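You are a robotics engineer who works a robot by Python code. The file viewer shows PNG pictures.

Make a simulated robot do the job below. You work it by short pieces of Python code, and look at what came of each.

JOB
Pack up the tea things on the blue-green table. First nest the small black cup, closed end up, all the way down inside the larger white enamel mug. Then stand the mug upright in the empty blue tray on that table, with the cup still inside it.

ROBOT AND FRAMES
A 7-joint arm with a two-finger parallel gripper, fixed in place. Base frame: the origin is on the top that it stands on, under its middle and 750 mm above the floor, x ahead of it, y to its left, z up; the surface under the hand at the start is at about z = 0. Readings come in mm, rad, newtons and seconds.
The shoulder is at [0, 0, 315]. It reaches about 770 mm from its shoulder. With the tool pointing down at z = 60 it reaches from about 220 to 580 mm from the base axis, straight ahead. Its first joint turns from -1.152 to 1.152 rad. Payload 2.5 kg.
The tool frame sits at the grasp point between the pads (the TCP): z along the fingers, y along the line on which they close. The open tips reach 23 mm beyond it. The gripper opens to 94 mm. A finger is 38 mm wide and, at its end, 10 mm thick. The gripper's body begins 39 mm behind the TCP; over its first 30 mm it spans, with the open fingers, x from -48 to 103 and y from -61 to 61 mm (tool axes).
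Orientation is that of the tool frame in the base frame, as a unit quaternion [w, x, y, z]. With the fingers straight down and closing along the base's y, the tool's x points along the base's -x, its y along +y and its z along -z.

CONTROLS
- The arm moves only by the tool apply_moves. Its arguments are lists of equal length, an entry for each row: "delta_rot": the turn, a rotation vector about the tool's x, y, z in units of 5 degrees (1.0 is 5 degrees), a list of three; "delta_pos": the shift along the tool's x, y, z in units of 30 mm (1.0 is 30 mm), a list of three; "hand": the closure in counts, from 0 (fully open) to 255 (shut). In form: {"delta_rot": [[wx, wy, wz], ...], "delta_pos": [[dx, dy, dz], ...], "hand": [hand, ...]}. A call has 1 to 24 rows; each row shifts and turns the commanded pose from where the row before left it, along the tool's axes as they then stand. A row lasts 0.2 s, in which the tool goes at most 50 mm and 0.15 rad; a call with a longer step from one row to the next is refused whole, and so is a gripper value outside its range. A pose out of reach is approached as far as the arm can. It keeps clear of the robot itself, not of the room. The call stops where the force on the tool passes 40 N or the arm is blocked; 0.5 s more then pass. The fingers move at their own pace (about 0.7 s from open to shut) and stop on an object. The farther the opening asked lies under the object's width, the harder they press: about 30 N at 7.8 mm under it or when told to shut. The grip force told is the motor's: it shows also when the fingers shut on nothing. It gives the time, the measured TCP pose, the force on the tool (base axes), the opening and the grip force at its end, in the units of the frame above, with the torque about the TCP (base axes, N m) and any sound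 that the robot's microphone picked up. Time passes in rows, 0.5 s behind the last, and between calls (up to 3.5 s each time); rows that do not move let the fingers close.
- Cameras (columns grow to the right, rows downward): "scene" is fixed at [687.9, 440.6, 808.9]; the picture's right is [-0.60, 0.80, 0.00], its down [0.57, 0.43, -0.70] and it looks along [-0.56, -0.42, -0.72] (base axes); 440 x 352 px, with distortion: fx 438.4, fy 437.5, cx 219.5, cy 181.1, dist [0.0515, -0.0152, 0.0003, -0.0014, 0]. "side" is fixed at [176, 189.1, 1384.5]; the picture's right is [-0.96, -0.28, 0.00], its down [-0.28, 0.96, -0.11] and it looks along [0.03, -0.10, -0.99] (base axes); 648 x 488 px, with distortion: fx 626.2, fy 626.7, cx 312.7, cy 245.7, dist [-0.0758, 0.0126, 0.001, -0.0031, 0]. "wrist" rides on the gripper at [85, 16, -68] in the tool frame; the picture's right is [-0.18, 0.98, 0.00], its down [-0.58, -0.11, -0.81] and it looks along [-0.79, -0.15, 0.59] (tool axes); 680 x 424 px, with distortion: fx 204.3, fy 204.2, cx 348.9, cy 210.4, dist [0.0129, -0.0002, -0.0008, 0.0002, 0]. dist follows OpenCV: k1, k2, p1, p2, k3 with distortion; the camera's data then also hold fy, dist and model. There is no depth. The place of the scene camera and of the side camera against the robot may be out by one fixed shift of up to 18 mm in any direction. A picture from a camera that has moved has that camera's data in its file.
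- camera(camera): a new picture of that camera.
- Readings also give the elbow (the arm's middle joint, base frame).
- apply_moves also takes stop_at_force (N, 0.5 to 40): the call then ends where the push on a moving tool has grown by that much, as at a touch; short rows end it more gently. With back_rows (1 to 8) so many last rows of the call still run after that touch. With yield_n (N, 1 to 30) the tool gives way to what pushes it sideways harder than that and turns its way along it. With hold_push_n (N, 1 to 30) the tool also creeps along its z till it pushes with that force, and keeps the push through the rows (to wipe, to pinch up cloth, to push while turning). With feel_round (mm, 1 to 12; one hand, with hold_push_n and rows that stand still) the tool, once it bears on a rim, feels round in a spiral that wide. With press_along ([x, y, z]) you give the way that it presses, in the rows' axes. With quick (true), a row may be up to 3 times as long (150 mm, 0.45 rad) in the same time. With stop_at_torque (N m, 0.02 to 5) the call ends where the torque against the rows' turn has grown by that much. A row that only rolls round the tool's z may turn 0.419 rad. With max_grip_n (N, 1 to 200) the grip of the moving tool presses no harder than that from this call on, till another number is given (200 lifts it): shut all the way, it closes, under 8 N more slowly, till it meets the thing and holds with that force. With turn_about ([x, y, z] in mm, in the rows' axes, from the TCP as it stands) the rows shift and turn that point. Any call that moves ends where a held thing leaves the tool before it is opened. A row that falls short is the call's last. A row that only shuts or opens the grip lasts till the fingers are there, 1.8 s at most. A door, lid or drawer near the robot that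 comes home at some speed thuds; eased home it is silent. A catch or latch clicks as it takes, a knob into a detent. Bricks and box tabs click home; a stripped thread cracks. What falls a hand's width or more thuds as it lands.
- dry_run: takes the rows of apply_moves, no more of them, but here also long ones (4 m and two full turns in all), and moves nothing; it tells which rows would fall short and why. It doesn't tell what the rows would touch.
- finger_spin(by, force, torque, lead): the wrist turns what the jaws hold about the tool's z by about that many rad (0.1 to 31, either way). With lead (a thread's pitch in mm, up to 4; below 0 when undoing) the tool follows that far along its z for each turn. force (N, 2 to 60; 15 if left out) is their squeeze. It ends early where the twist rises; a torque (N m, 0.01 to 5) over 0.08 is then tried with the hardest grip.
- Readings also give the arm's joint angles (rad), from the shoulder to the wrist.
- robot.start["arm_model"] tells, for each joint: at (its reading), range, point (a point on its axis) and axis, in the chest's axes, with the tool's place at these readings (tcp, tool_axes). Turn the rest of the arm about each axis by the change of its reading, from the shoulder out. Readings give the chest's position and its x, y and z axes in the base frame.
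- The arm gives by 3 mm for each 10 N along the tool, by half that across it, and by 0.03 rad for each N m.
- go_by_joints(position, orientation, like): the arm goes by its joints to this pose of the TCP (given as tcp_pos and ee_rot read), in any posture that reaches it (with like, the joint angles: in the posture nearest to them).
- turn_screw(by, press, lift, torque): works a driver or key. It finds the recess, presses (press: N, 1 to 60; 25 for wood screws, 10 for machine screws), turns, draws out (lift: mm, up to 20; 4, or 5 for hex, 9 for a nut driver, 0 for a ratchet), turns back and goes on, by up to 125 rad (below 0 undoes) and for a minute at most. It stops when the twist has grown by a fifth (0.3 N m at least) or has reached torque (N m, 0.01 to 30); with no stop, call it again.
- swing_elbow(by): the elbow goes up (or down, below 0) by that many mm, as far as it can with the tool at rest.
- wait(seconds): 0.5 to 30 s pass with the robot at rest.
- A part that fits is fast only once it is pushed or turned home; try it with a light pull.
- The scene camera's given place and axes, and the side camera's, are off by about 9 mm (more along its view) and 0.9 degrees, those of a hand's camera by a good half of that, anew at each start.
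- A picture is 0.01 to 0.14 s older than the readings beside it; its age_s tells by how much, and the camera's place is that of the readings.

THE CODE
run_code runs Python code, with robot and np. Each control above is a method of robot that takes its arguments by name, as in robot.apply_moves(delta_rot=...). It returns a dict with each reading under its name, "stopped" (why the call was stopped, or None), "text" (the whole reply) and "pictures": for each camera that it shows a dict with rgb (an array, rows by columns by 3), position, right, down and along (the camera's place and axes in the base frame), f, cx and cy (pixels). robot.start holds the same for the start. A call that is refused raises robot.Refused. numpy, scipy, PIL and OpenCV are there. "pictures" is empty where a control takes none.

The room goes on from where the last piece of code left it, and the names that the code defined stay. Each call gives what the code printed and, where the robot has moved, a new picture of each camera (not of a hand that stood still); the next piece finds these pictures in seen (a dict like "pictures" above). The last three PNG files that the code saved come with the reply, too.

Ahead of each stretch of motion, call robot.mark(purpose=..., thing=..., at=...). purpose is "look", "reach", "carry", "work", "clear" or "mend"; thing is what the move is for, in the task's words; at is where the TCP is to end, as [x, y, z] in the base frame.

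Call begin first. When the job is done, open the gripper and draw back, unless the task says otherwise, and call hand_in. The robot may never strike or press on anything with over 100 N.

Request:
begin()

```text
The code runs in /workdir/runs/start0.
time: 0.0
tcp_pos: [298.6, 151.8, 296.4]
ee_rot: [0.0, -0.001, 1.0, -0.001]
wrist_force: [-0.2, 0.2, -0.5]
torque: [0.01, -0.03, 0.0]
width: 93.8
gripper_force: 0.1
joint angles: [-0.457, 0.141, 0.014, 2.004, -0.002, 0.997, 0.473]
elbow: [61.6, 29.3, 607.2]
chest position: [-0.1, 1.1, 314.5]
chest axes: [[1.0, 0.0, 0.0], [0.0, 1.0, 0.0], [0.0, 0.0, 1.0]]
at 0 s; pictures: scene, wrist, side
```

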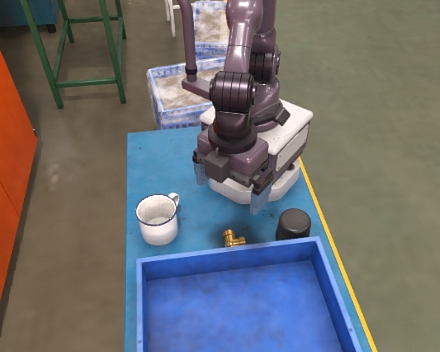

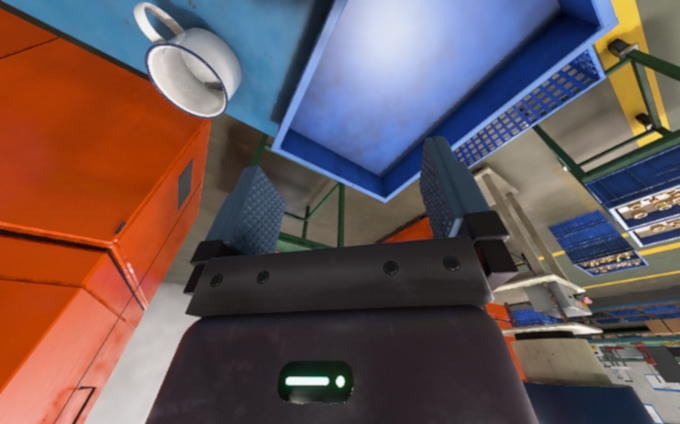

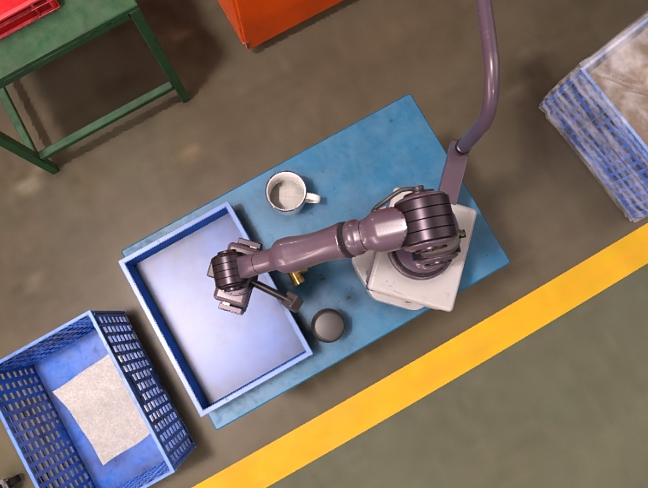

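```python
import cv2, json
from PIL import Image
S=robot.start
print(S.keys())
print(S['arm_model'])
for k,p in S['pictures'].items():
    print(k,{a:(b if a!='rgb' else b.shape) for a,b in p.items()})
def crop(p,x0,y0,x1,y1,s,name):
    im=p['rgb'][y0:y1,x0:x1]
    im=cv2.resize(im,None,fx=s,fy=s,interpolation=cv2.INTER_CUBIC)
    Image.fromarray(im).save(name)
P=S['pictures']
crop(P['scene'],120,170,340,290,5,'a.png')
crop(P['side'],240,150,380,360,5,'b.png')
crop(P['wrist'],110,0,300,140,5,'c.png')
```

```text
dict_keys(['stopped', 'text', 'time', 'tcp_pos', 'ee_rot', 'wrist_force', 'torque', 'width', 'gripper_force', 'joint angles', 'elbow', 'chest position', 'chest axes', 'pictures', 'arm_model'])
{'at': [-0.45745, 0.14067, 0.01414, 2.00364, -0.00244, 0.99728, 0.47281], 'range': [[-1.11701, 1.11701], [-1.46608, 2.05949], [-2.56563, 2.56563], [0.03491, 2.56563], [-2.86234, 2.86234], [-2.00713, 2.00713], [-3.00197, 3.00197]], 'point': [[0.0, 0.0, -115.0], [0.0, 0.0, 0.0], [11.3, 5.6, 89.1], [61.9, 30.9, 293.2], [146.9, 74.3, 264.1], [299.5, 152.4, 153.4], [299.5, 152.4, 89.4]], 'axis': [[0.0, 0.0, -1.0], [-0.4417, 0.8972, 0.0], [0.1258, 0.062, 0.9901], [-0.4542, 0.8909, 0.002], [0.7478, 0.3825, -0.5426], [-0.4554, 0.8903, 0.0], [0.0, 0.0, -1.0]], 'slides': [False, False, False, False, False, False, False], 'tcp': [299.5, 152.4, -17.6], 'tool_axes': [[-1.0, 0.0, 0.0], [0.0, 1.0, 0.0], [0.0, 0.0, -1.0]]}
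scene {'position': array([687.9, 440.6, 808.9]), 'right': array([-0.6012,  0.7991,  0.    ]), 'down': array([ 0.5731,  0.4312, -0.6969]), 'along': array([-0.5569, -0.419 , -0.7172]), 'f': 438.4, 'cx': 219.5, 'cy': 181.1, 'fy': 437.5, 'dist': array([ 0.0515, -0.0152,  0.0003, -0.0014,  0.    ]), 'model': 'radial', 'age_s': 0.088, 'rgb': (352, 440, 3)}
wrist {'position': array([215. , 168.6, 365.4]), 'right': array([1.852e-01, 9.827e-01, 4.000e-04]), 'down': array([ 0.5811, -0.1099,  0.8064]), 'along': array([ 0.7925, -0.149 , -0.5914]), 'f': 204.3, 'cx': 348.9, 'cy': 210.4, 'fy': 204.2, 'dist': array([ 0.0129, -0.0002, -0.0008,  0.0002,  0.    ]), 'model': 'radial', 'age_s': 0.093, 'rgb': (424, 680, 3)}
side {'position': array([ 176. ,  189.1, 1384.5]), 'right': array([-0.9608, -0.2773,  0.    ]), 'down': array([-0.2757,  0.9553, -0.1065]), 'along': array([ 0.0295, -0.1024, -0.9943]), 'f': 626.2, 'cx': 312.7, 'cy': 245.7, 'fy': 626.7, 'dist': array([-0.0758,  0.0126,  0.001 , -0.0031,  0.    ]), 'model': 'radial', 'age_s': 0.078, 'rgb': (488, 648, 3)}
at 0 s; pictures: a.png, b.png, c.png
```

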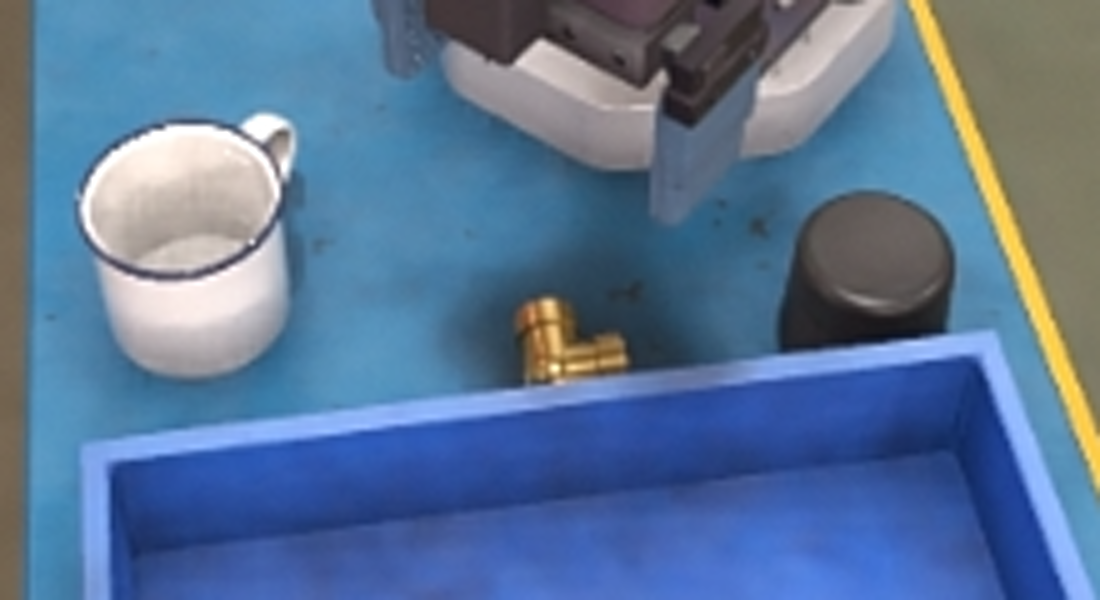

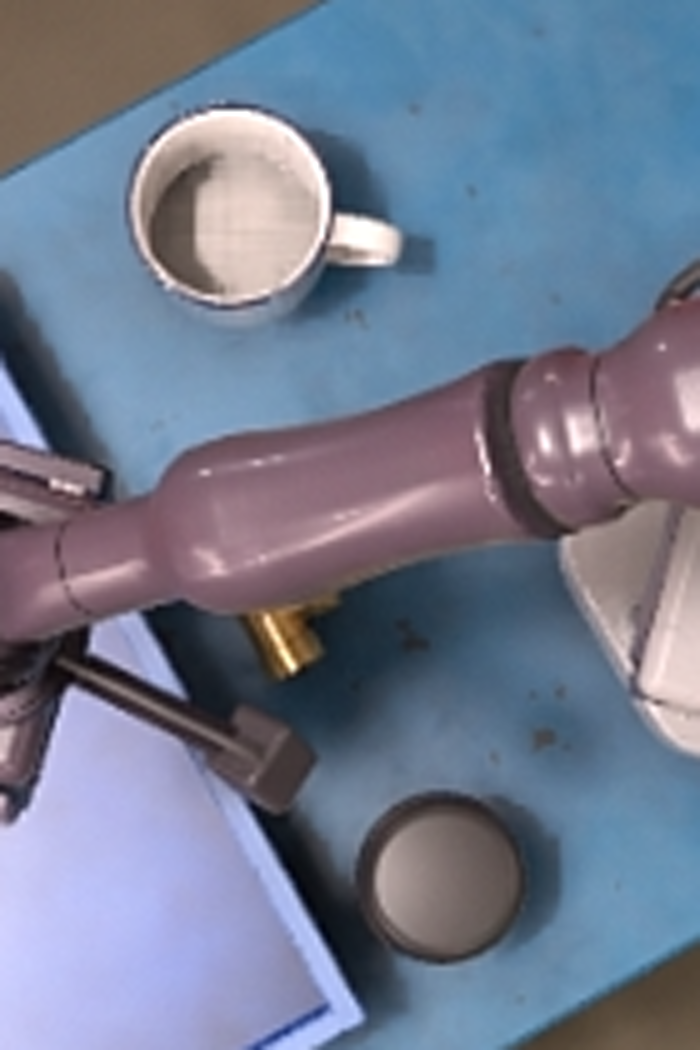

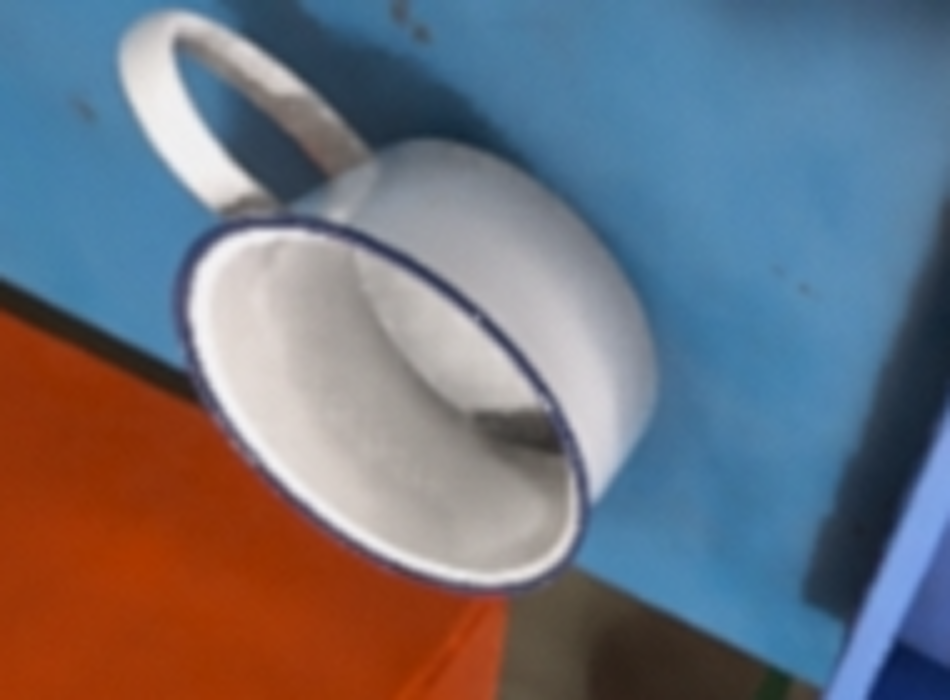

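```python
from scipy.optimize import least_squares
from scipy.spatial.transform import Rotation as Rot
def K(p): return np.array([[p['f'],0,p['cx']],[0,p['fy'],p['cy']],[0,0,1.]])
def Rc(p): return np.array([p['right'],p['down'],p['along']])
def proj(p,X):
    X=np.atleast_2d(np.array(X,float)); c=(X-p['position'])@Rc(p).T
    uv,_=cv2.projectPoints(c,np.zeros(3),np.zeros(3),K(p),np.array(p['dist'],float)); return uv.reshape(-1,2)
def ray(p,uv):
    uv=np.atleast_2d(np.array(uv,float))
    n=cv2.undistortPoints(uv.reshape(-1,1,2),K(p),np.array(p['dist'],float)).reshape(-1,2)
    d=np.c_[n,np.ones(len(n))]@Rc(p); return d/np.linalg.norm(d,axis=1)[:,None]
def atz(p,uv,z):
    d=ray(p,uv); return p['position']+d*((z-p['position'][2])/d[:,2])[:,None]
def tri(obs):
    A=np.zeros((3,3));b=np.zeros(3)
    for p,uv in obs:
        d=ray(p,uv)[0];M=np.eye(3)-np.outer(d,d);A+=M;b+=M@p['position']
    X=np.linalg.solve(A,b)
    return X,[np.round(proj(p,X)[0]-uv,1) for p,uv in obs]
def uc(x0,y0,s,pts): return (np.array(pts,float)+.5)/s-.5+[x0,y0]
np.set_printoptions(precision=2,suppress=True)
sc,sd,wr=P['scene'],P['side'],P['wrist']
print('mug rim',tri([(sc,uc(120,170,5,[181,199])),(sd,uc(240,150,5,[229,206]))]))
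print('cup top',tri([(sc,uc(120,170,5,[877,250])),(sd,uc(240,150,5,[443,880]))]))
print('tray c1',tri([(sc,uc(120,170,5,[84,445])),(sd,[229,202]),(wr,[271,150])]))
print('tray c2',tri([(sc,uc(120,170,5,[994,332])),(sd,uc(240,150,5,[364,1022]))]))
rimw=uc(110,0,5,[[180,300],[200,247],[270,221],[350,236],[420,272],[480,320],[545,402],[580,480],[582,530],[550,577],[490,592],[420,581],[340,539],[260,469],[205,385]])
rims=uc(120,170,5,[[80,205],[100,160],[140,130],[190,121],[240,130],[272,160],[282,190],[268,230],[230,261],[170,276],[120,266],[90,240]])
rimd=uc(240,150,5,[[129,205],[145,150],[180,116],[230,104],[285,120],[320,160],[331,205],[318,258],[280,294],[230,308],[175,291],[142,255]])
for z in (60,70,80,90,100):
  for n,p,r in (('w',wr,rimw),('sc',sc,rims),('sd',sd,rimd)):
    X=atz(p,r,z)[:,:2]
    f=least_squares(lambda q:np.linalg.norm(X-q[:2],axis=1)-q[2],[*X.mean(0),40])
    print(z,n,f.x,np.abs(f.fun).max().round(1))
crop(sd,100,70,540,450,3,'a.png')
crop(sc,100,80,400,352,4,'b.png')
crop(wr,0,0,680,424,2,'c.png')
```

```text
mug rim (array([295.23, -30.  , 111.35]), [array([-3.4, -0.5]), array([1.2, 3.2])])
cup top (array([135.42, 211.97,  99.93]), [array([-3.6, -0.6]), array([0.5, 3.6])])
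tray c1 (array([399.35,  15.32,  95.09]), [array([-3. , -0.7]), array([4. , 0.5]), array([5.2, 1.8])])
tray c2 (array([151.33, 274.15, 110.09]), [array([-3.1, -0.6]), array([0.3, 3. ])])
60 w [300.3  -70.47  45.63] 1.1
60 sc [261.31 -58.9   45.28] 0.9
60 sd [304.17 -45.42  44.01] 0.7
70 w [297.51 -62.64  44.13] 1.0
70 sc [267.01 -52.23  44.68] 0.8
70 sd [303.21 -43.65  43.68] 0.7
80 w [294.72 -54.81  42.64] 1.0
80 sc [272.71 -45.56  44.07] 0.8
80 sd [302.24 -41.88  43.35] 0.7
90 w [291.92 -46.99  41.15] 1.0
90 sc [278.4  -38.89  43.47] 0.8
90 sd [301.27 -40.11  43.02] 0.7
100 w [289.13 -39.16  39.65] 0.9
100 sc [284.1  -32.22  42.86] 0.8
100 sd [300.3  -38.34  42.68] 0.7
at 0 s; pictures: a.png, b.png, c.png
```

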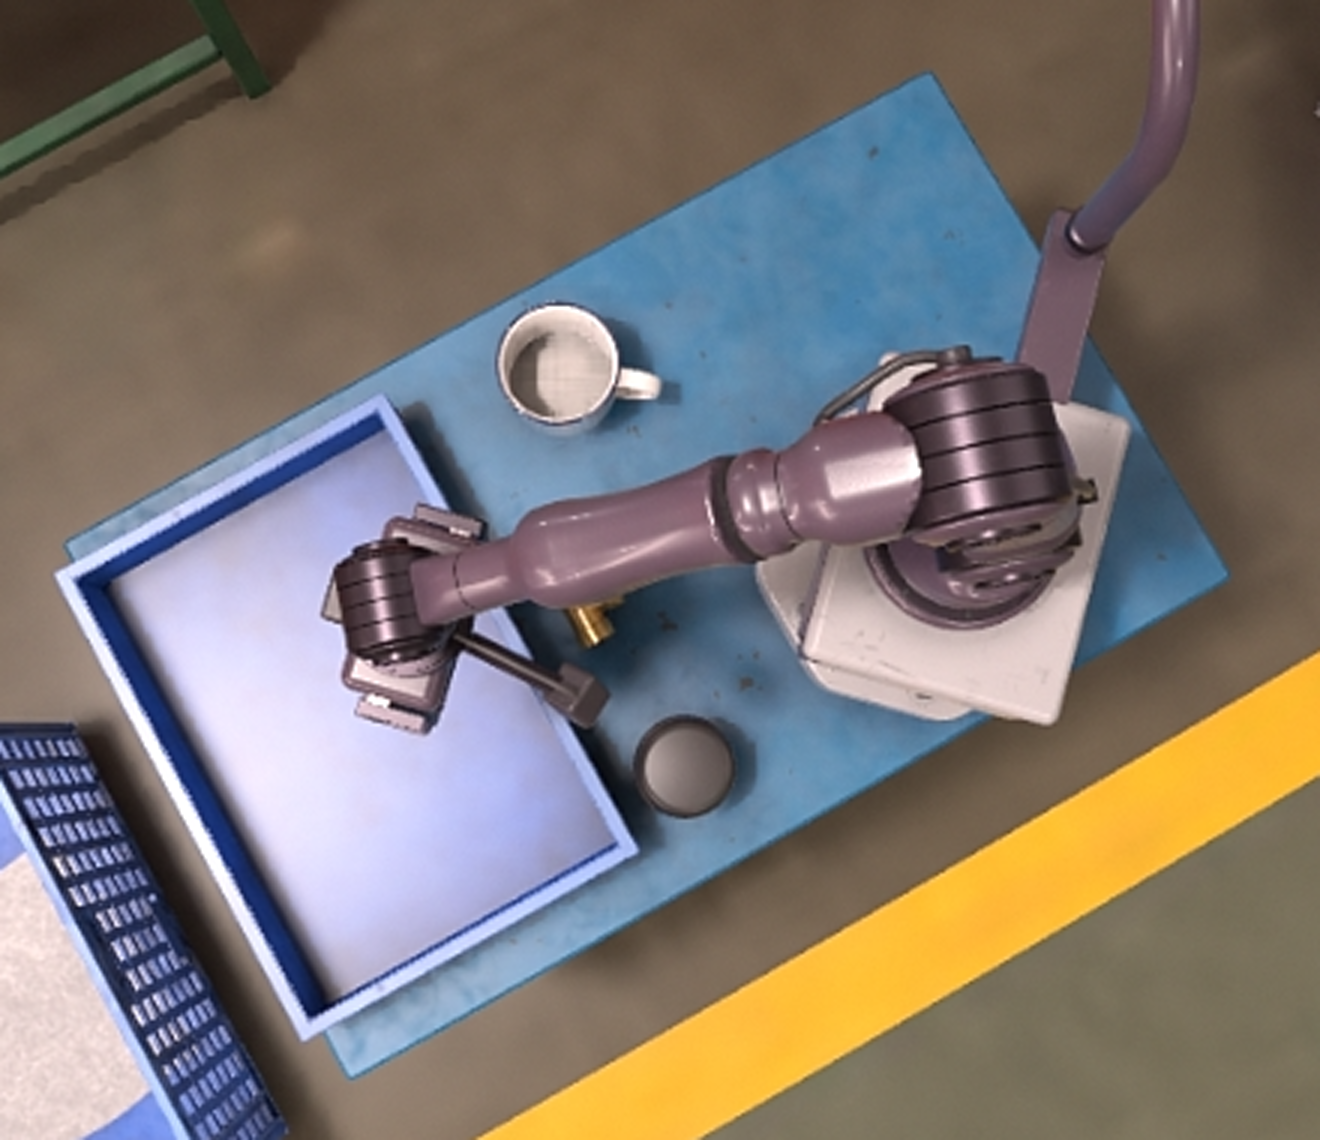

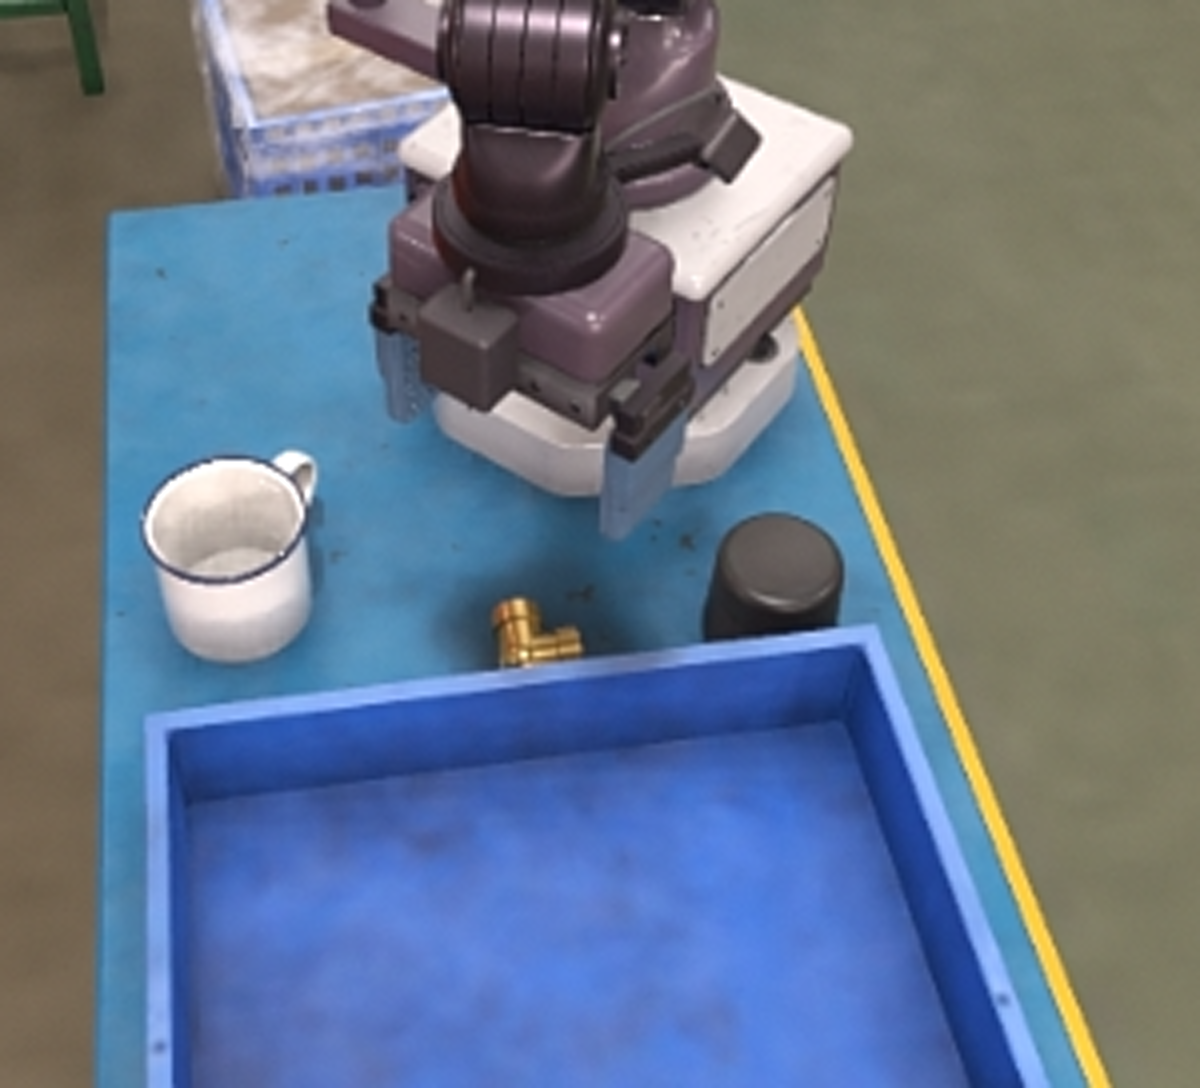

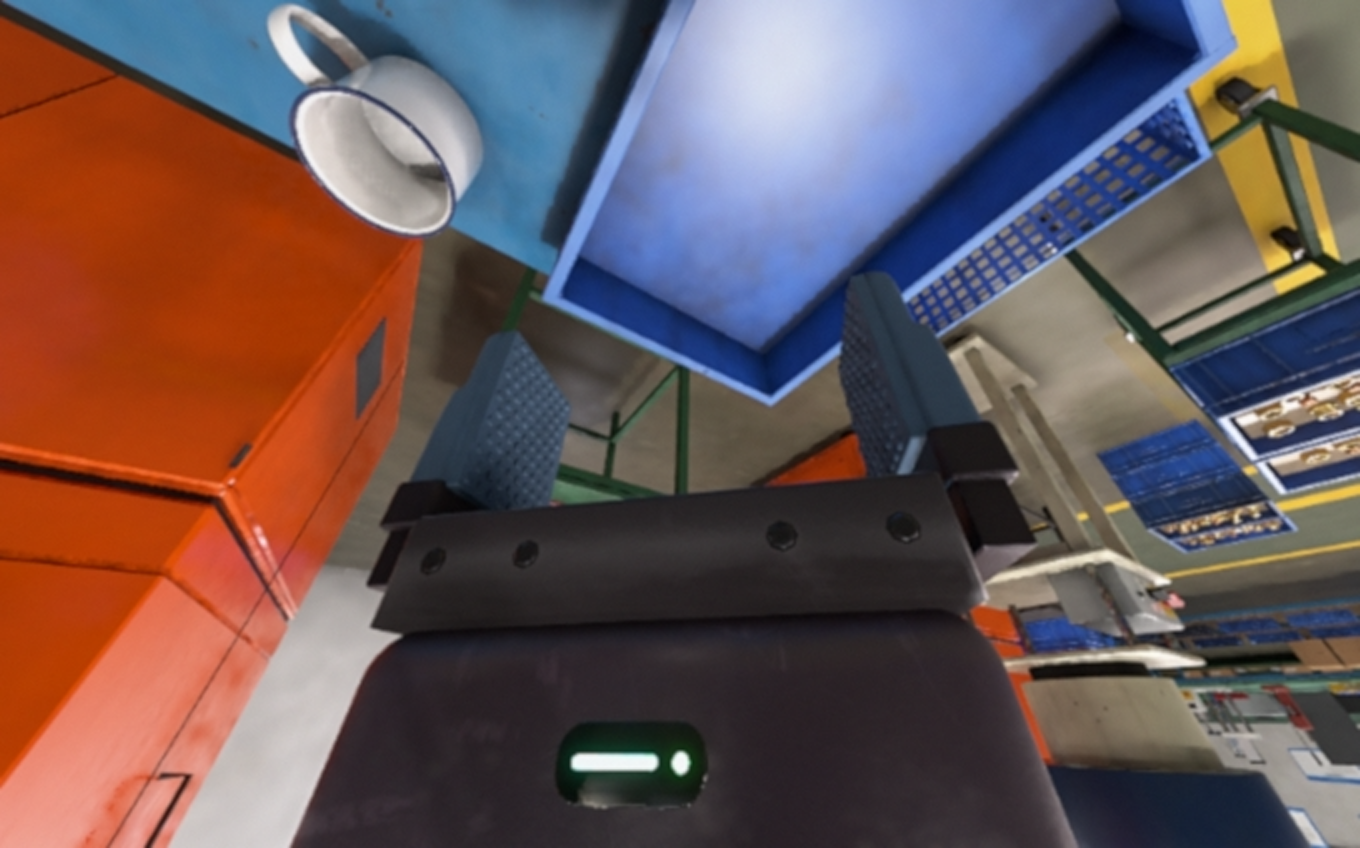

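```python
def cropg(p,x0,y0,x1,y1,s,name,gam=1.0,pts=None,lines=None):
    im=p['rgb'][y0:y1,x0:x1].astype(np.float32)/255
    im=(np.clip(im,0,1)**gam*255).astype(np.uint8)
    im=cv2.resize(im,None,fx=s,fy=s,interpolation=cv2.INTER_CUBIC).copy()
    if pts is not None:
        for u,v in pts:
            cv2.circle(im,(int(round((u-x0+.5)*s-.5)),int(round((v-y0+.5)*s-.5))),2,(255,0,0),-1)
    if lines is not None:
        for L in lines:
            q=np.round(((np.array(L)-[x0,y0]+.5)*s-.5)).astype(np.int32)
            cv2.polylines(im,[q],False,(0,255,0),1)
    Image.fromarray(im).save(name)
def Rq(q): return Rot.from_quat([q[1],q[2],q[3],q[0]]).as_matrix()
T0=np.array(S['tcp_pos']);R0=Rq(S['ee_rot'])
def fing(T,R,w):
    L=[]
    for s in (-1,1):
        a=[[-19,s*w/2,-39],[-19,s*w/2,23],[19,s*w/2,23],[19,s*w/2,-39]]
        b=[[-19,s*w/2,23],[-19,s*(w/2+10),23],[19,s*(w/2+10),23],[19,s*w/2,23]]
        L+= [np.array(a)@R.T+T,np.array(b)@R.T+T]
    return L
F=fing(T0,R0,93.8)
cropg(wr,180,120,530,290,4,'a.png',0.6,lines=[proj(wr,l) for l in F])
cropg(sc,180,130,290,225,10,'b.png',0.7,lines=[proj(sc,l) for l in F])
cropg(sd,195,225,315,325,9,'c.png',0.7,lines=[proj(sd,l) for l in F])
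print(R0.T@(wr['position']-T0), Rc(wr)@R0)
```

```text
[ 83.57  16.83 -69.03] [[-0.19  0.98 -0.  ]
 [-0.58 -0.11 -0.81]
 [-0.79 -0.15  0.59]]
at 0 s; pictures: a.png, b.png, c.png
```

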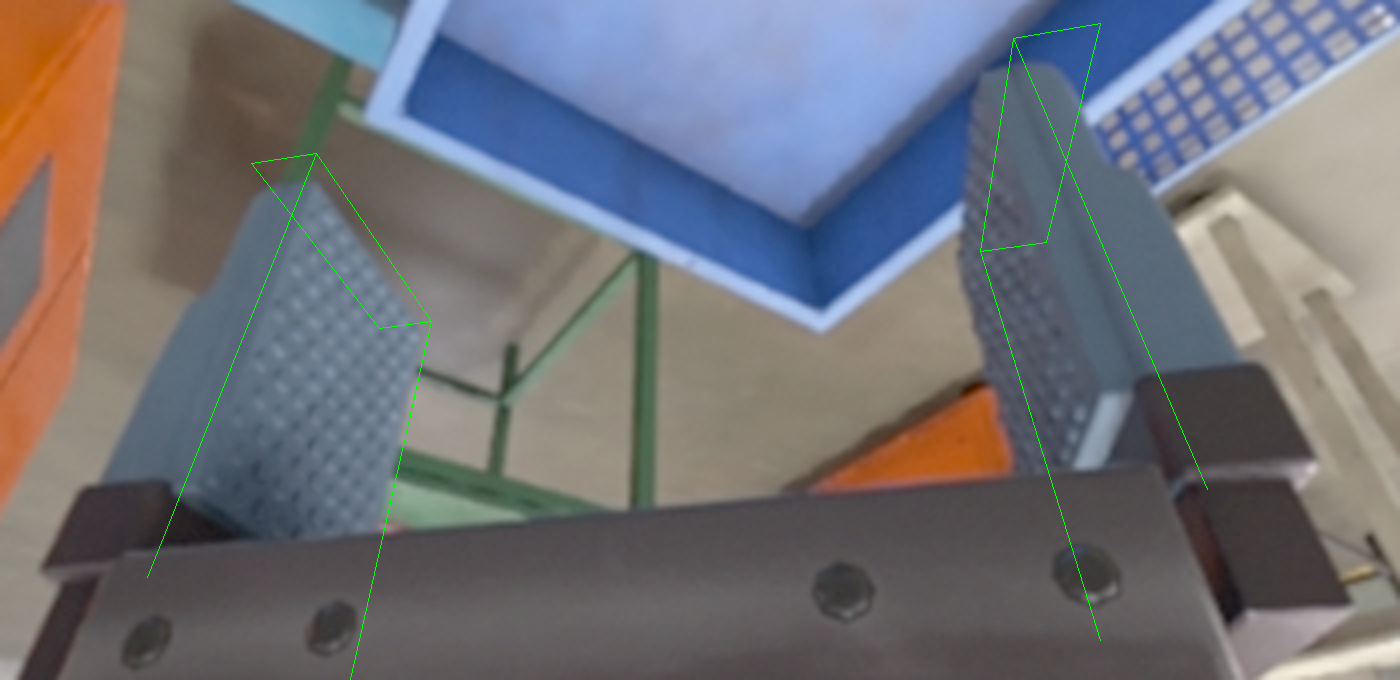

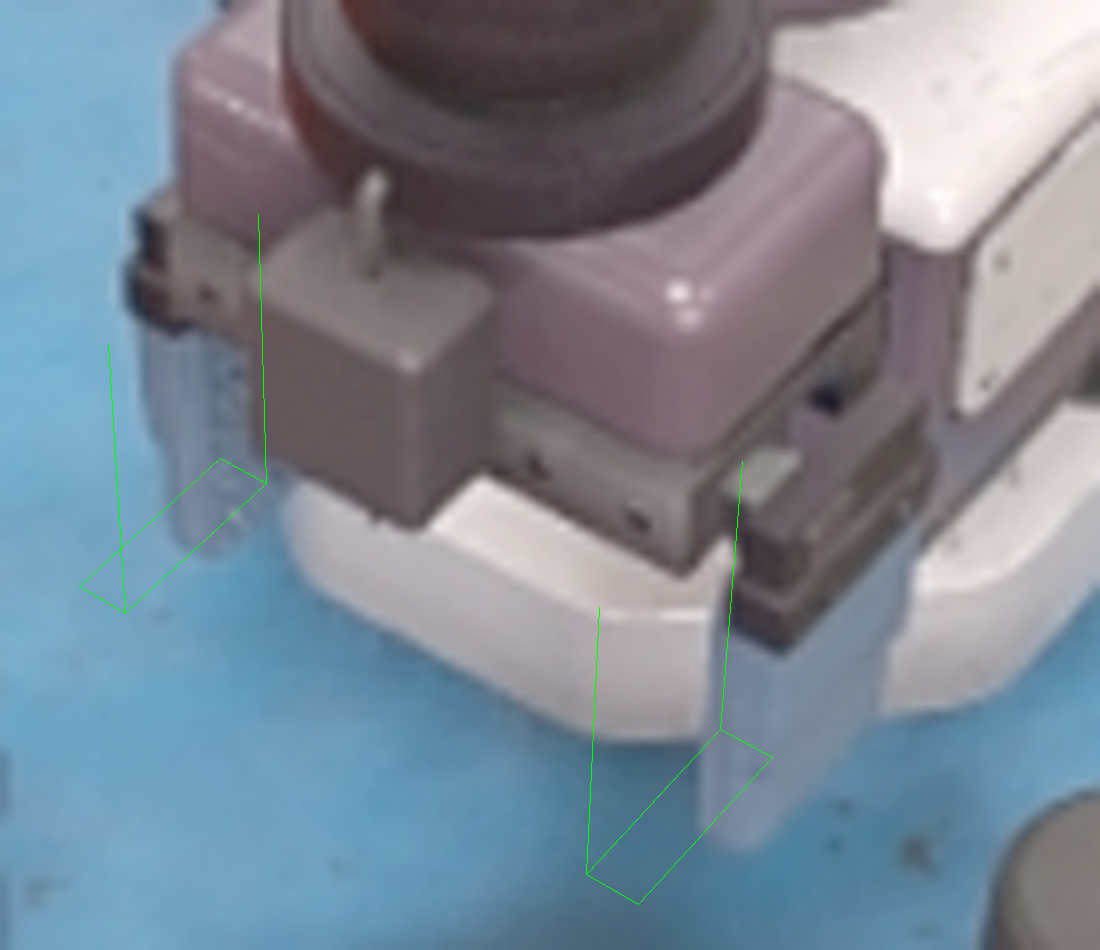

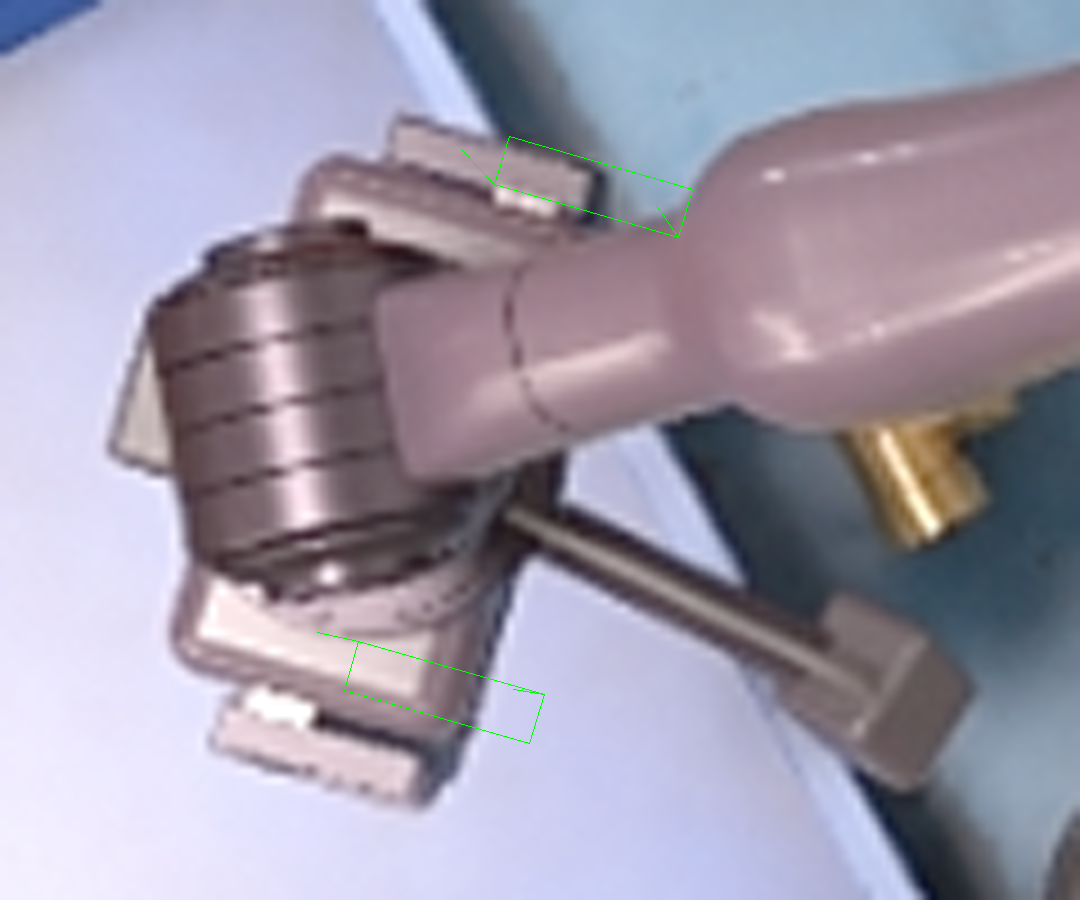

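```python
def adj(p,d):
    q=dict(p);R=Rot.from_rotvec(np.radians(d[3:6])).as_matrix()
    q['position']=p['position']+d[:3]
    for k in('right','down','along'): q[k]=R@p[k]
    return q
U,_,Vt=np.linalg.svd(Rc(wr)@R0); RcT=U@Vt; pcT=R0.T@(wr['position']-T0)
def wcam(p,T,R,d):
    q=dict(p); q['position']=T+R@(pcT+d[:3]); M=RcT@Rot.from_rotvec(np.radians(d[3:6])).as_matrix().T@R.T
    q['right'],q['down'],q['along']=M; return q
A=lambda u,v:uc(100,70,3,[u,v]); B=lambda u,v:uc(100,80,4,[u,v]); C=lambda u,v:uc(0,0,2,[u,v])
pts={ # name:(ztype,obs)
 'tc':(0,{'sc':B(110,213),'sd':A(930,71)}),
 's1':(0,{'sc':B(161,272),'sd':A(873,152)}),
 's2':(0,{'sc':B(337,555),'sd':A(633,433),'w0':uc(110,0,5,[411,22])}),
 's3':(0,{'sc':B(687,541),'sd':A(746,684)}),
 's4':(0,{'sc':B(581,594),'sd':A(668,622)}),
 'c1':(1,{'sc':uc(120,170,5,[83,445]),'sd':A(385,394),'w0':uc(180,120,4,[362,123])}),
 'c2':(1,{'sc':uc(120,170,5,[994,331]),'sd':A(638,853)}),
 'c3':(1,{'sd':A(54,574),'w0':uc(180,120,4,[822,334])}),
 'c4':(1,{'sd':A(305,1039),'w0':C(1238,45)}),
}
names=list(pts)
toolobs=[('sc',[-18.5,52,22.5],uc(180,130,10,[730,842])),('sc',[-18.5,-52,22.5],uc(180,130,10,[200,550])),('sd',[0,0,-50],uc(195,225,9,[409,456])),
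('w0',[18.5,-47,22.5],uc(180,120,4,[313,180])),('w0',[-18.5,-47,22.5],uc(180,120,4,[428,335])),('w0',[18.5,47,22.5],uc(180,120,4,[983,68])),('w0',[-18.5,47,22.5],uc(180,120,4,[958,262]))]
def cams(x): return {'sc':adj(sc,x[0:6]+np.r_[x[18:21],0,0,0]),'sd':adj(sd,x[6:12]+np.r_[x[18:21],0,0,0]),'w0':wcam(wr,T0,R0,x[12:18])}
def res(x):
    c=cams(x); r=[x[0:3]/8,x[3:6]/.6,x[6:9]/8,x[9:12]/.6,x[12:15]/4,x[15:18]/.4,x[18:21]/9]
    for i,n in enumerate(names):
        X=np.r_[x[26+2*i:28+2*i],x[21]*pts[n][0]]
        for k,uv in pts[n][1].items(): r.append((proj(c[k],X)[0]-uv)/.6)
    for k,X,uv in toolobs: r.append((proj(c[k],T0+R0@X)[0]-uv)/(1.5 if k=='w0' else .8))
    for k,rr in(('sc',rims),('sd',rimd),('w0',rimw)):
        r.append((np.linalg.norm(atz(c[k],rr,x[24])[:,:2]-x[22:24],axis=1)-x[25])/1.)
    return np.concatenate(r)
x0=np.r_[np.zeros(21),80,295,-50,80,43,np.concatenate([atz(sd,pts[n][1]['sd'],80*pts[n][0])[0,:2] for n in names])]
f=least_squares(res,x0); x=f.x
sig=np.sqrt(np.diag(np.linalg.inv(f.jac.T@f.jac)))
print(f.cost,x[:21],'\ntray z',x[21],'mug',x[22:26],sig[21:26]); print({n:x[26+2*i:28+2*i] for i,n in enumerate(names)})
print(f.fun)
c=cams(x)
print('cup top',tri([(c['sc'],uc(120,170,5,[877,250])),(c['sd'],uc(240,150,5,[443,880]))]))
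cropg(sd,305,300,355,350,16,'a.png',0.6); cropg(sc,268,200,322,250,16,'b.png',0.5)
```

```text
12.442179312222258 [ 1.74 -5.08 -5.83 -0.25 -0.58  0.34 -3.38 -0.22 -0.07 -0.25  0.23 -0.17
  3.32  3.1  -1.54 -0.08  0.3   0.15 -2.08 -6.7  -7.46] 
tray z 74.38764190642206 mug [290.11 -53.93  77.97  43.13] [1.66 1.34 1.5  1.14 0.27]
{'tc': array([  88.02, -364.53]), 's1': array([ 113.07, -290.49]), 's2': array([229.71, -33.6 ]), 's3': array([ 98.6 , 123.04]), 's4': array([166.6 ,  95.35]), 'c1': array([402.86,  -0.82]), 'c2': array([142.71, 257.51]), 'c3': array([587.22, 185.05]), 'c4': array([325.19, 441.11])}
[ 0.22 -0.63 -0.73 -0.42 -0.96  0.57 -0.42 -0.03 -0.01 -0.42  0.39 -0.28
  0.83  0.77 -0.39 -0.2   0.75  0.37 -0.23 -0.74 -0.83 -0.09 -0.68 -0.3
  0.21 -0.18  0.17  0.16  0.1  -0.    0.34 -0.16 -0.74  0.23 -0.36 -0.1
  0.07  0.08  0.07  0.05 -0.66 -0.49  0.13  0.   -1.28 -0.93 -1.06  1.1
 -0.9   0.18  0.11  0.04 -0.21  0.04 -0.24  0.25 -0.06  0.48  0.41 -0.07
  0.18 -0.29  0.13  0.25 -0.07 -0.33  0.33  0.08 -0.4  -0.65 -0.27  0.05
  0.02  0.18  0.38 -0.39 -0.43  1.    0.35  0.75 -0.56 -0.02 -0.03 -0.13
  0.21  0.38 -0.19 -0.36  0.22  0.98  0.57  0.22 -0.63 -0.75  0.07  0.09
  0.63  0.11 -0.39 -0.19 -0.05  0.03  0.38  0.45  0.22 -0.65 -0.2  -0.
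 -0.29 -0.43  0.51  0.08 -0.37 -1.18]
cup top (array([126.39, 193.74,  63.18]), [array([-0.4, -0.1]), array([0.1, 0.4])])
at 0 s; pictures: a.png, b.png
```

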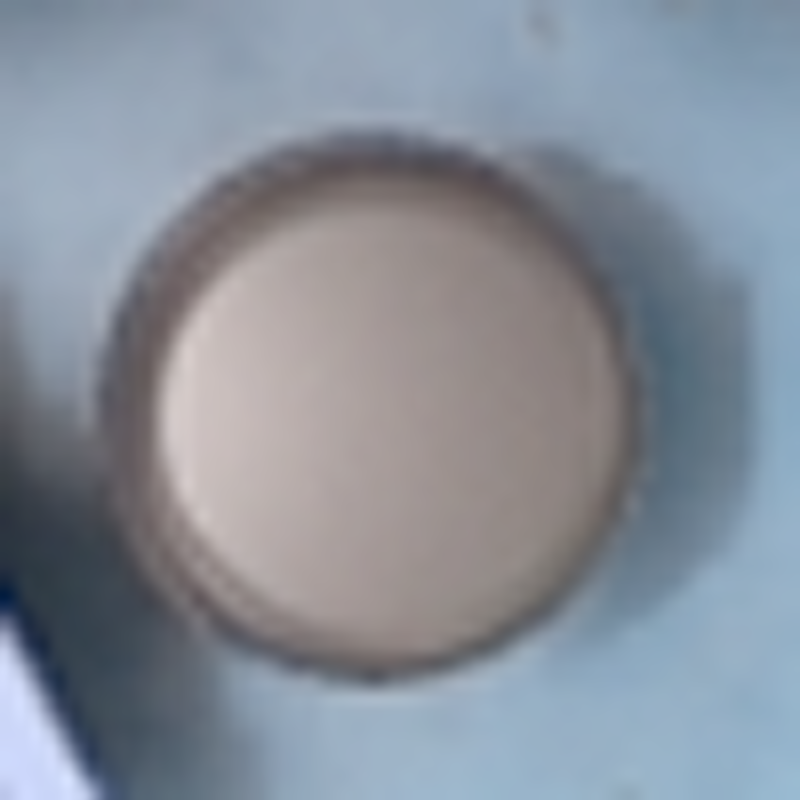

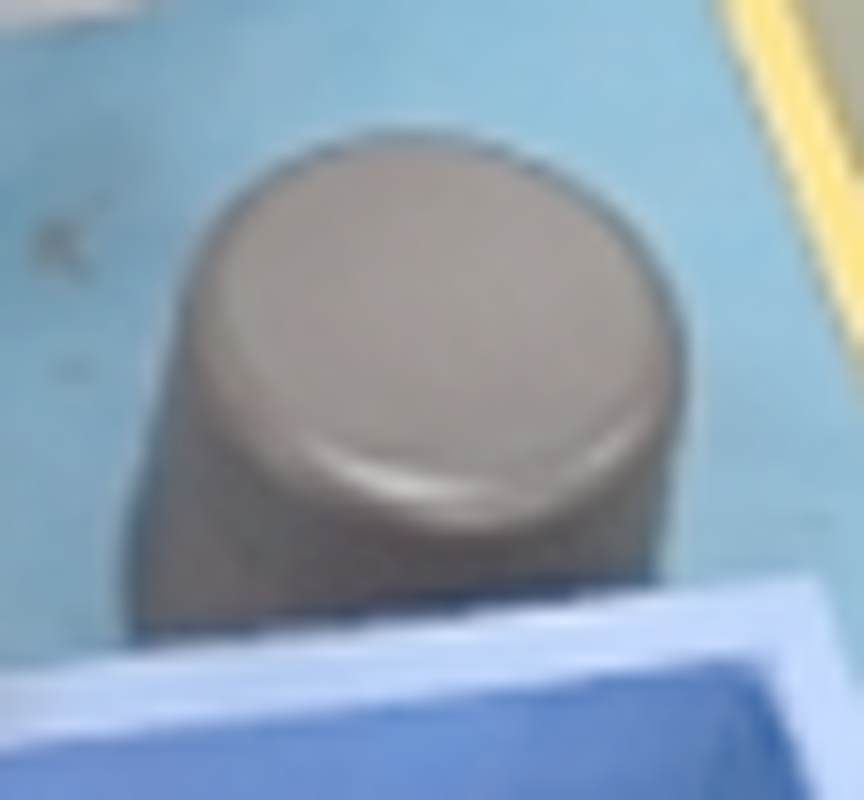

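```python
xb=x.copy(); csc,csd=c['sc'],c['sd']
print('pedestal',tri([(csc,B(690,290)),(csd,A(806,655))]),tri([(csc,B(850,133)),(csd,A(1053,720))]))
print('handle',tri([(csc,B(306,458)),(csd,A(655,386))]))
th=np.linspace(0,2*np.pi,90)
def ring(cx,cy,z,r): return np.c_[cx+r*np.cos(th),cy+r*np.sin(th),np.full(len(th),z)]
def cupm(q,fl=5):
    cx,cy,h,r0,r1=q[:5]
    return np.vstack([ring(cx,cy,0,r0)]+[ring(cx,cy,h-fl+fl*np.sin(a),r1-fl+fl*np.cos(a)) for a in np.linspace(0,np.pi/2,5)])
from scipy.spatial import ConvexHull
def hulld(uv,pp):
    H=ConvexHull(uv); return (pp@H.equations[:,:2].T+H.equations[:,2]).max(1)
def hull(uv):
    H=ConvexHull(uv); v=uv[H.vertices]; return np.vstack([v,v[:1]])
e_sd=uc(305,300,16,[[97,410],[130,285],[200,195],[290,140],[380,128],[480,155],[570,220],[625,310],[643,410],[615,530],[545,625],[460,672],[370,686],[260,660],[170,595],[115,500]])
e_sc=uc(268,200,16,[[135,490],[160,385],[185,280],[230,200],[310,148],[410,127],[520,148],[610,205],[672,290],[688,370],[672,480],[660,560]])
g=least_squares(lambda q:np.r_[hulld(proj(csd,cupm(q)),e_sd),hulld(proj(csc,cupm(q)),e_sc)],[126,194,64,37,31])
print(g.x,g.fun)
Rdown=np.diag([-1.,1,-1])
def Ryaw(a): return Rot.from_euler('z',a,degrees=True).as_matrix()@Rdown
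def hc(w): return float(np.clip((94-w)/94*255,0,255))
def rows(T,R,poses):
    dp=[];dr=[]
    for p,r in poses:
        dp.append((R.T@(np.array(p)-T)/30).tolist()); dr.append((np.degrees(Rot.from_matrix(R.T@r).as_rotvec())/5).tolist()); T=np.array(p,float);R=r
    return dict(delta_pos=dp,delta_rot=dr)
Tc=np.array([299.5,152.4,297.4]);Rcmd=Rdown.copy()
for yaw in (30,44):
    ps=[([126,194,170],Ryaw(yaw)),([126,194,125],Ryaw(yaw)),([126,194,75],Ryaw(yaw)),([126,194,180],Ryaw(yaw)),([240,90,190],Ryaw(20)),([290,-54,180],Ryaw(5)),([290,-54,70],Ryaw(5)),([290,-54,180],Ryaw(5)),([365,220,180],Ryaw(30)),([365,220,70],Ryaw(30))]
    print(robot.dry_run(**rows(Tc,Rcmd,ps),hand=[0]*len(ps))['text'])
```

```text
pedestal (array([ 76.61,  99.18, 169.13]), [array([1.3, 0.2]), array([-0.3, -1.5])]) (array([-89.2 ,  98.64, 170.69]), [array([-0.1, -0. ]), array([0.1, 0.1])])
handle (array([220.57, -59.92,  59.51]), [array([-0.2, -0. ]), array([0.1, 0.2])])
[125.76 193.11  65.53  37.4   33.23] [ 0.07 -0.07  0.11  0.53  0.53  0.21  0.08 -0.06 -0.15 -0.24 -0.02 -0.05
 -0.1  -0.2  -0.13 -0.15 -0.38 -0.29 -0.21 -0.29 -0.15  0.13  0.13 -0.01
  0.08  0.45  0.19 -0.02]
every row is in reach
every row is in reach
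at 0 s; pictures: scene, wrist, side
```

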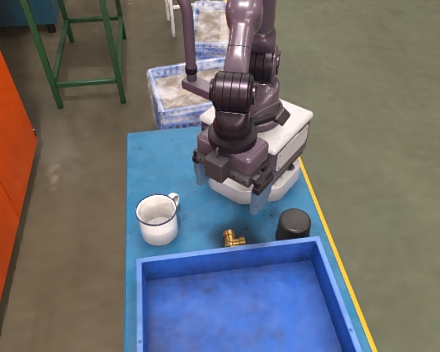

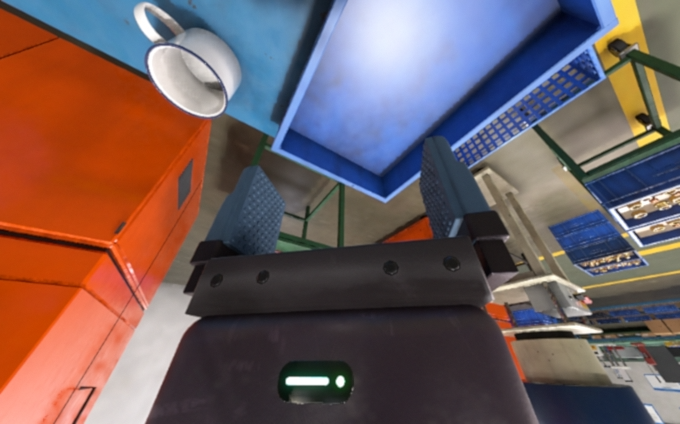

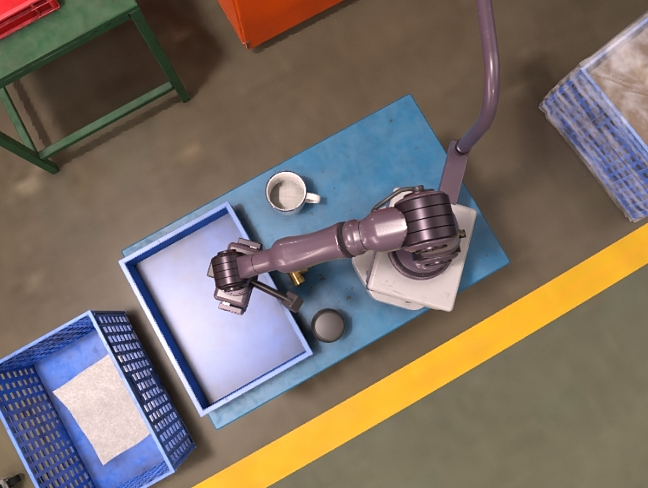

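```python
from math import comb
def bez(ctrl,n,ease=True):
    ctrl=np.array(ctrl,float);m=len(ctrl)-1
    t=np.linspace(0,1,400)[:,None]
    Bz=sum(comb(m,i)*t**i*(1-t)**(m-i)*ctrl[i] for i in range(m+1))
    L=np.r_[0,np.cumsum(np.linalg.norm(np.diff(Bz,axis=0),axis=1))]
    u=np.arange(1,n+1)/n
    s=(1-np.cos(np.pi*u))/2*.75+.25*u if ease else u
    return np.c_[[np.interp(s*L[-1],L,Bz[:,k]) for k in range(3)]].T,s
yawc=0.0; log=[]
def go(ctrl,yaw,n,hand,**kw):
    global Tc,Rcmd,yawc
    pp,s=bez([Tc]+list(ctrl),n)
    poses=[(p,Ryaw(yawc+(yaw-yawc)*k)) for p,k in zip(pp,s)]
    h=hand if isinstance(hand,list) else [hand]*n
    r=robot.apply_moves(**rows(Tc,Rcmd,poses),hand=h,**kw)
    Tc=pp[-1].copy();Rcmd=Ryaw(yaw);yawc=yaw;log.append(r);print(r['text']);return r
AM=S['arm_model']
def fk(j):
    p=np.array(AM['tcp'],float);R=np.array(AM['tool_axes']).T
    for i in range(6,-1,-1):
        M=Rot.from_rotvec(np.array(AM['axis'][i])*(j[i]-AM['at'][i])).as_matrix();o=np.array(AM['point'][i])
        p=M@(p-o)+o;R=M@R
    return p+[0,0,315],R
def campose(p):
    U,_,Vt=np.linalg.svd(Rc(p).T@Rc(wr)@Rdown);R=U@Vt
    return p['position']-R@(Rdown.T@(wr['position']-[299.5,152.4,297.4])),R
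def info(r):
    T,R=fk(r['joint angles']);print('cmd',Tc,'fk',T,np.degrees(Rot.from_matrix(R@Rcmd.T).as_rotvec()))
    if 'wrist' in r['pictures']:
        T,R=campose(r['pictures']['wrist']);print('cam',T,np.degrees(Rot.from_matrix(R@Rcmd.T).as_rotvec()))
robot.mark(purpose='reach',thing='small black cup',at=[126,193,76])
r1=go([[190,178,260],[126,193,210],[126,193,120]],25,11,0); info(r1)
w1=r1['pictures']['wrist']
cropg(w1,0,0,680,424,2,'a.png',0.7)
```

```text
time: 2.6
tcp_pos: [125.3, 192.4, 119.8]
ee_rot: [0.0, -0.216, 0.976, -0.001]
wrist_force: [0.0, -0.1, 1.2]
torque: [-0.01, -0.02, -0.04]
width: 93.8
gripper_force: 0.0
joint angles: [-0.866, 0.415, 0.136, 2.534, -0.271, 0.204, 0.819]
elbow: [89.0, 113.7, 576.7]
joints allow a turn about the tool's z of: [2.618, -4.712]
chest position: [-0.1, 1.1, 314.5]
chest axes: [[1.0, 0.0, 0.0], [0.0, 1.0, 0.0], [0.0, 0.0, 1.0]]
cmd [126. 193. 120.] fk [124.96 193.4  119.08] [-0.02  0.05  0.05]
Traceback (most recent call last):
  File "code6", line 34, in <module>
    w1=r1['pictures']['wrist']
       ~~~~~~~~~~~~~~^^^^^^^^^
KeyError: 'wrist'
at 3 s; pictures: scene, wrist, side
```

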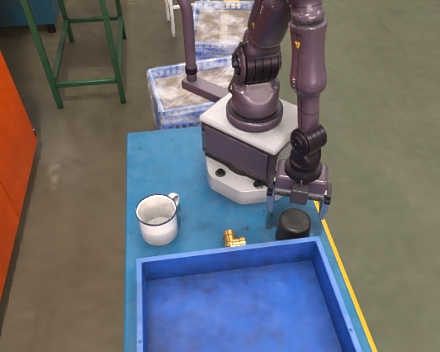

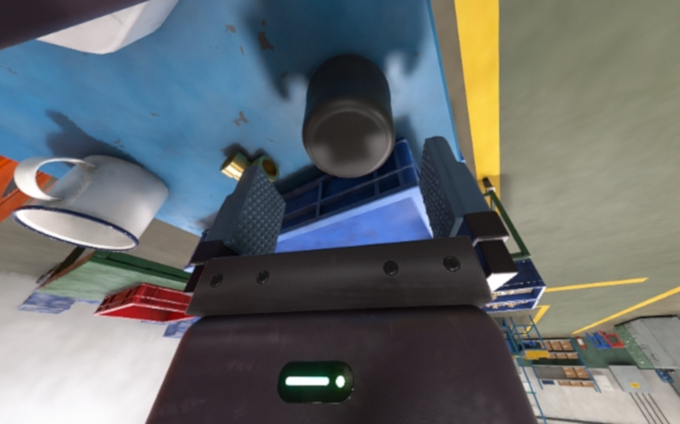

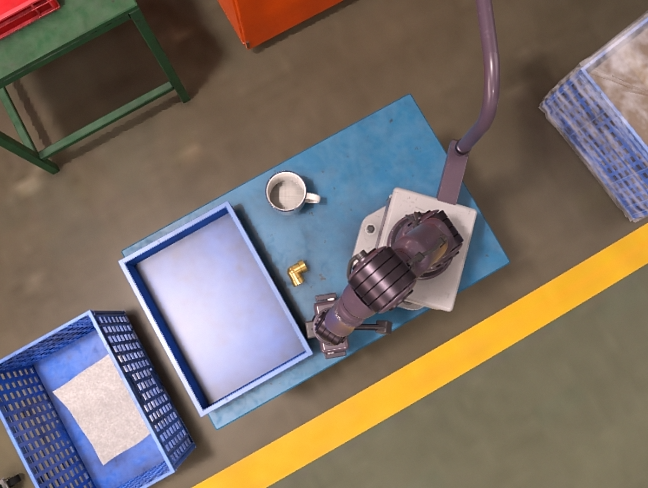

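```python
P1=dict(seen); w1=P1['wrist']; print(campose(w1))
T1,R1=campose(w1)
pcT=Rdown.T@(wr['position']-[299.5,152.4,297.4]); print(pcT)
T0=np.array([299.5,152.4,297.4])
cw=wcam(w1,T1,R1,xb[12:18])
cropg(w1,280,35,420,195,7,'a.png',0.55,lines=[hull(proj(cw,cupm(g.x)))])
cropg(w1,0,135,190,270,7,'b.png',1,lines=[proj(cw,ring(*xb[22:26]))])
cropg(P1['scene'],255,165,345,250,11,'c.png',0.7,lines=[proj(csc,l) for l in fing(T1,R1,93.8)])
```

```text
(array([125.  , 192.43, 118.32]), array([[-0.91, -0.42, -0.  ],
       [-0.42,  0.91, -0.  ],
       [ 0.  , -0.  , -1.  ]]))
[ 84.5  16.2 -68. ]
at 3 s; pictures: a.png, b.png, c.png
```

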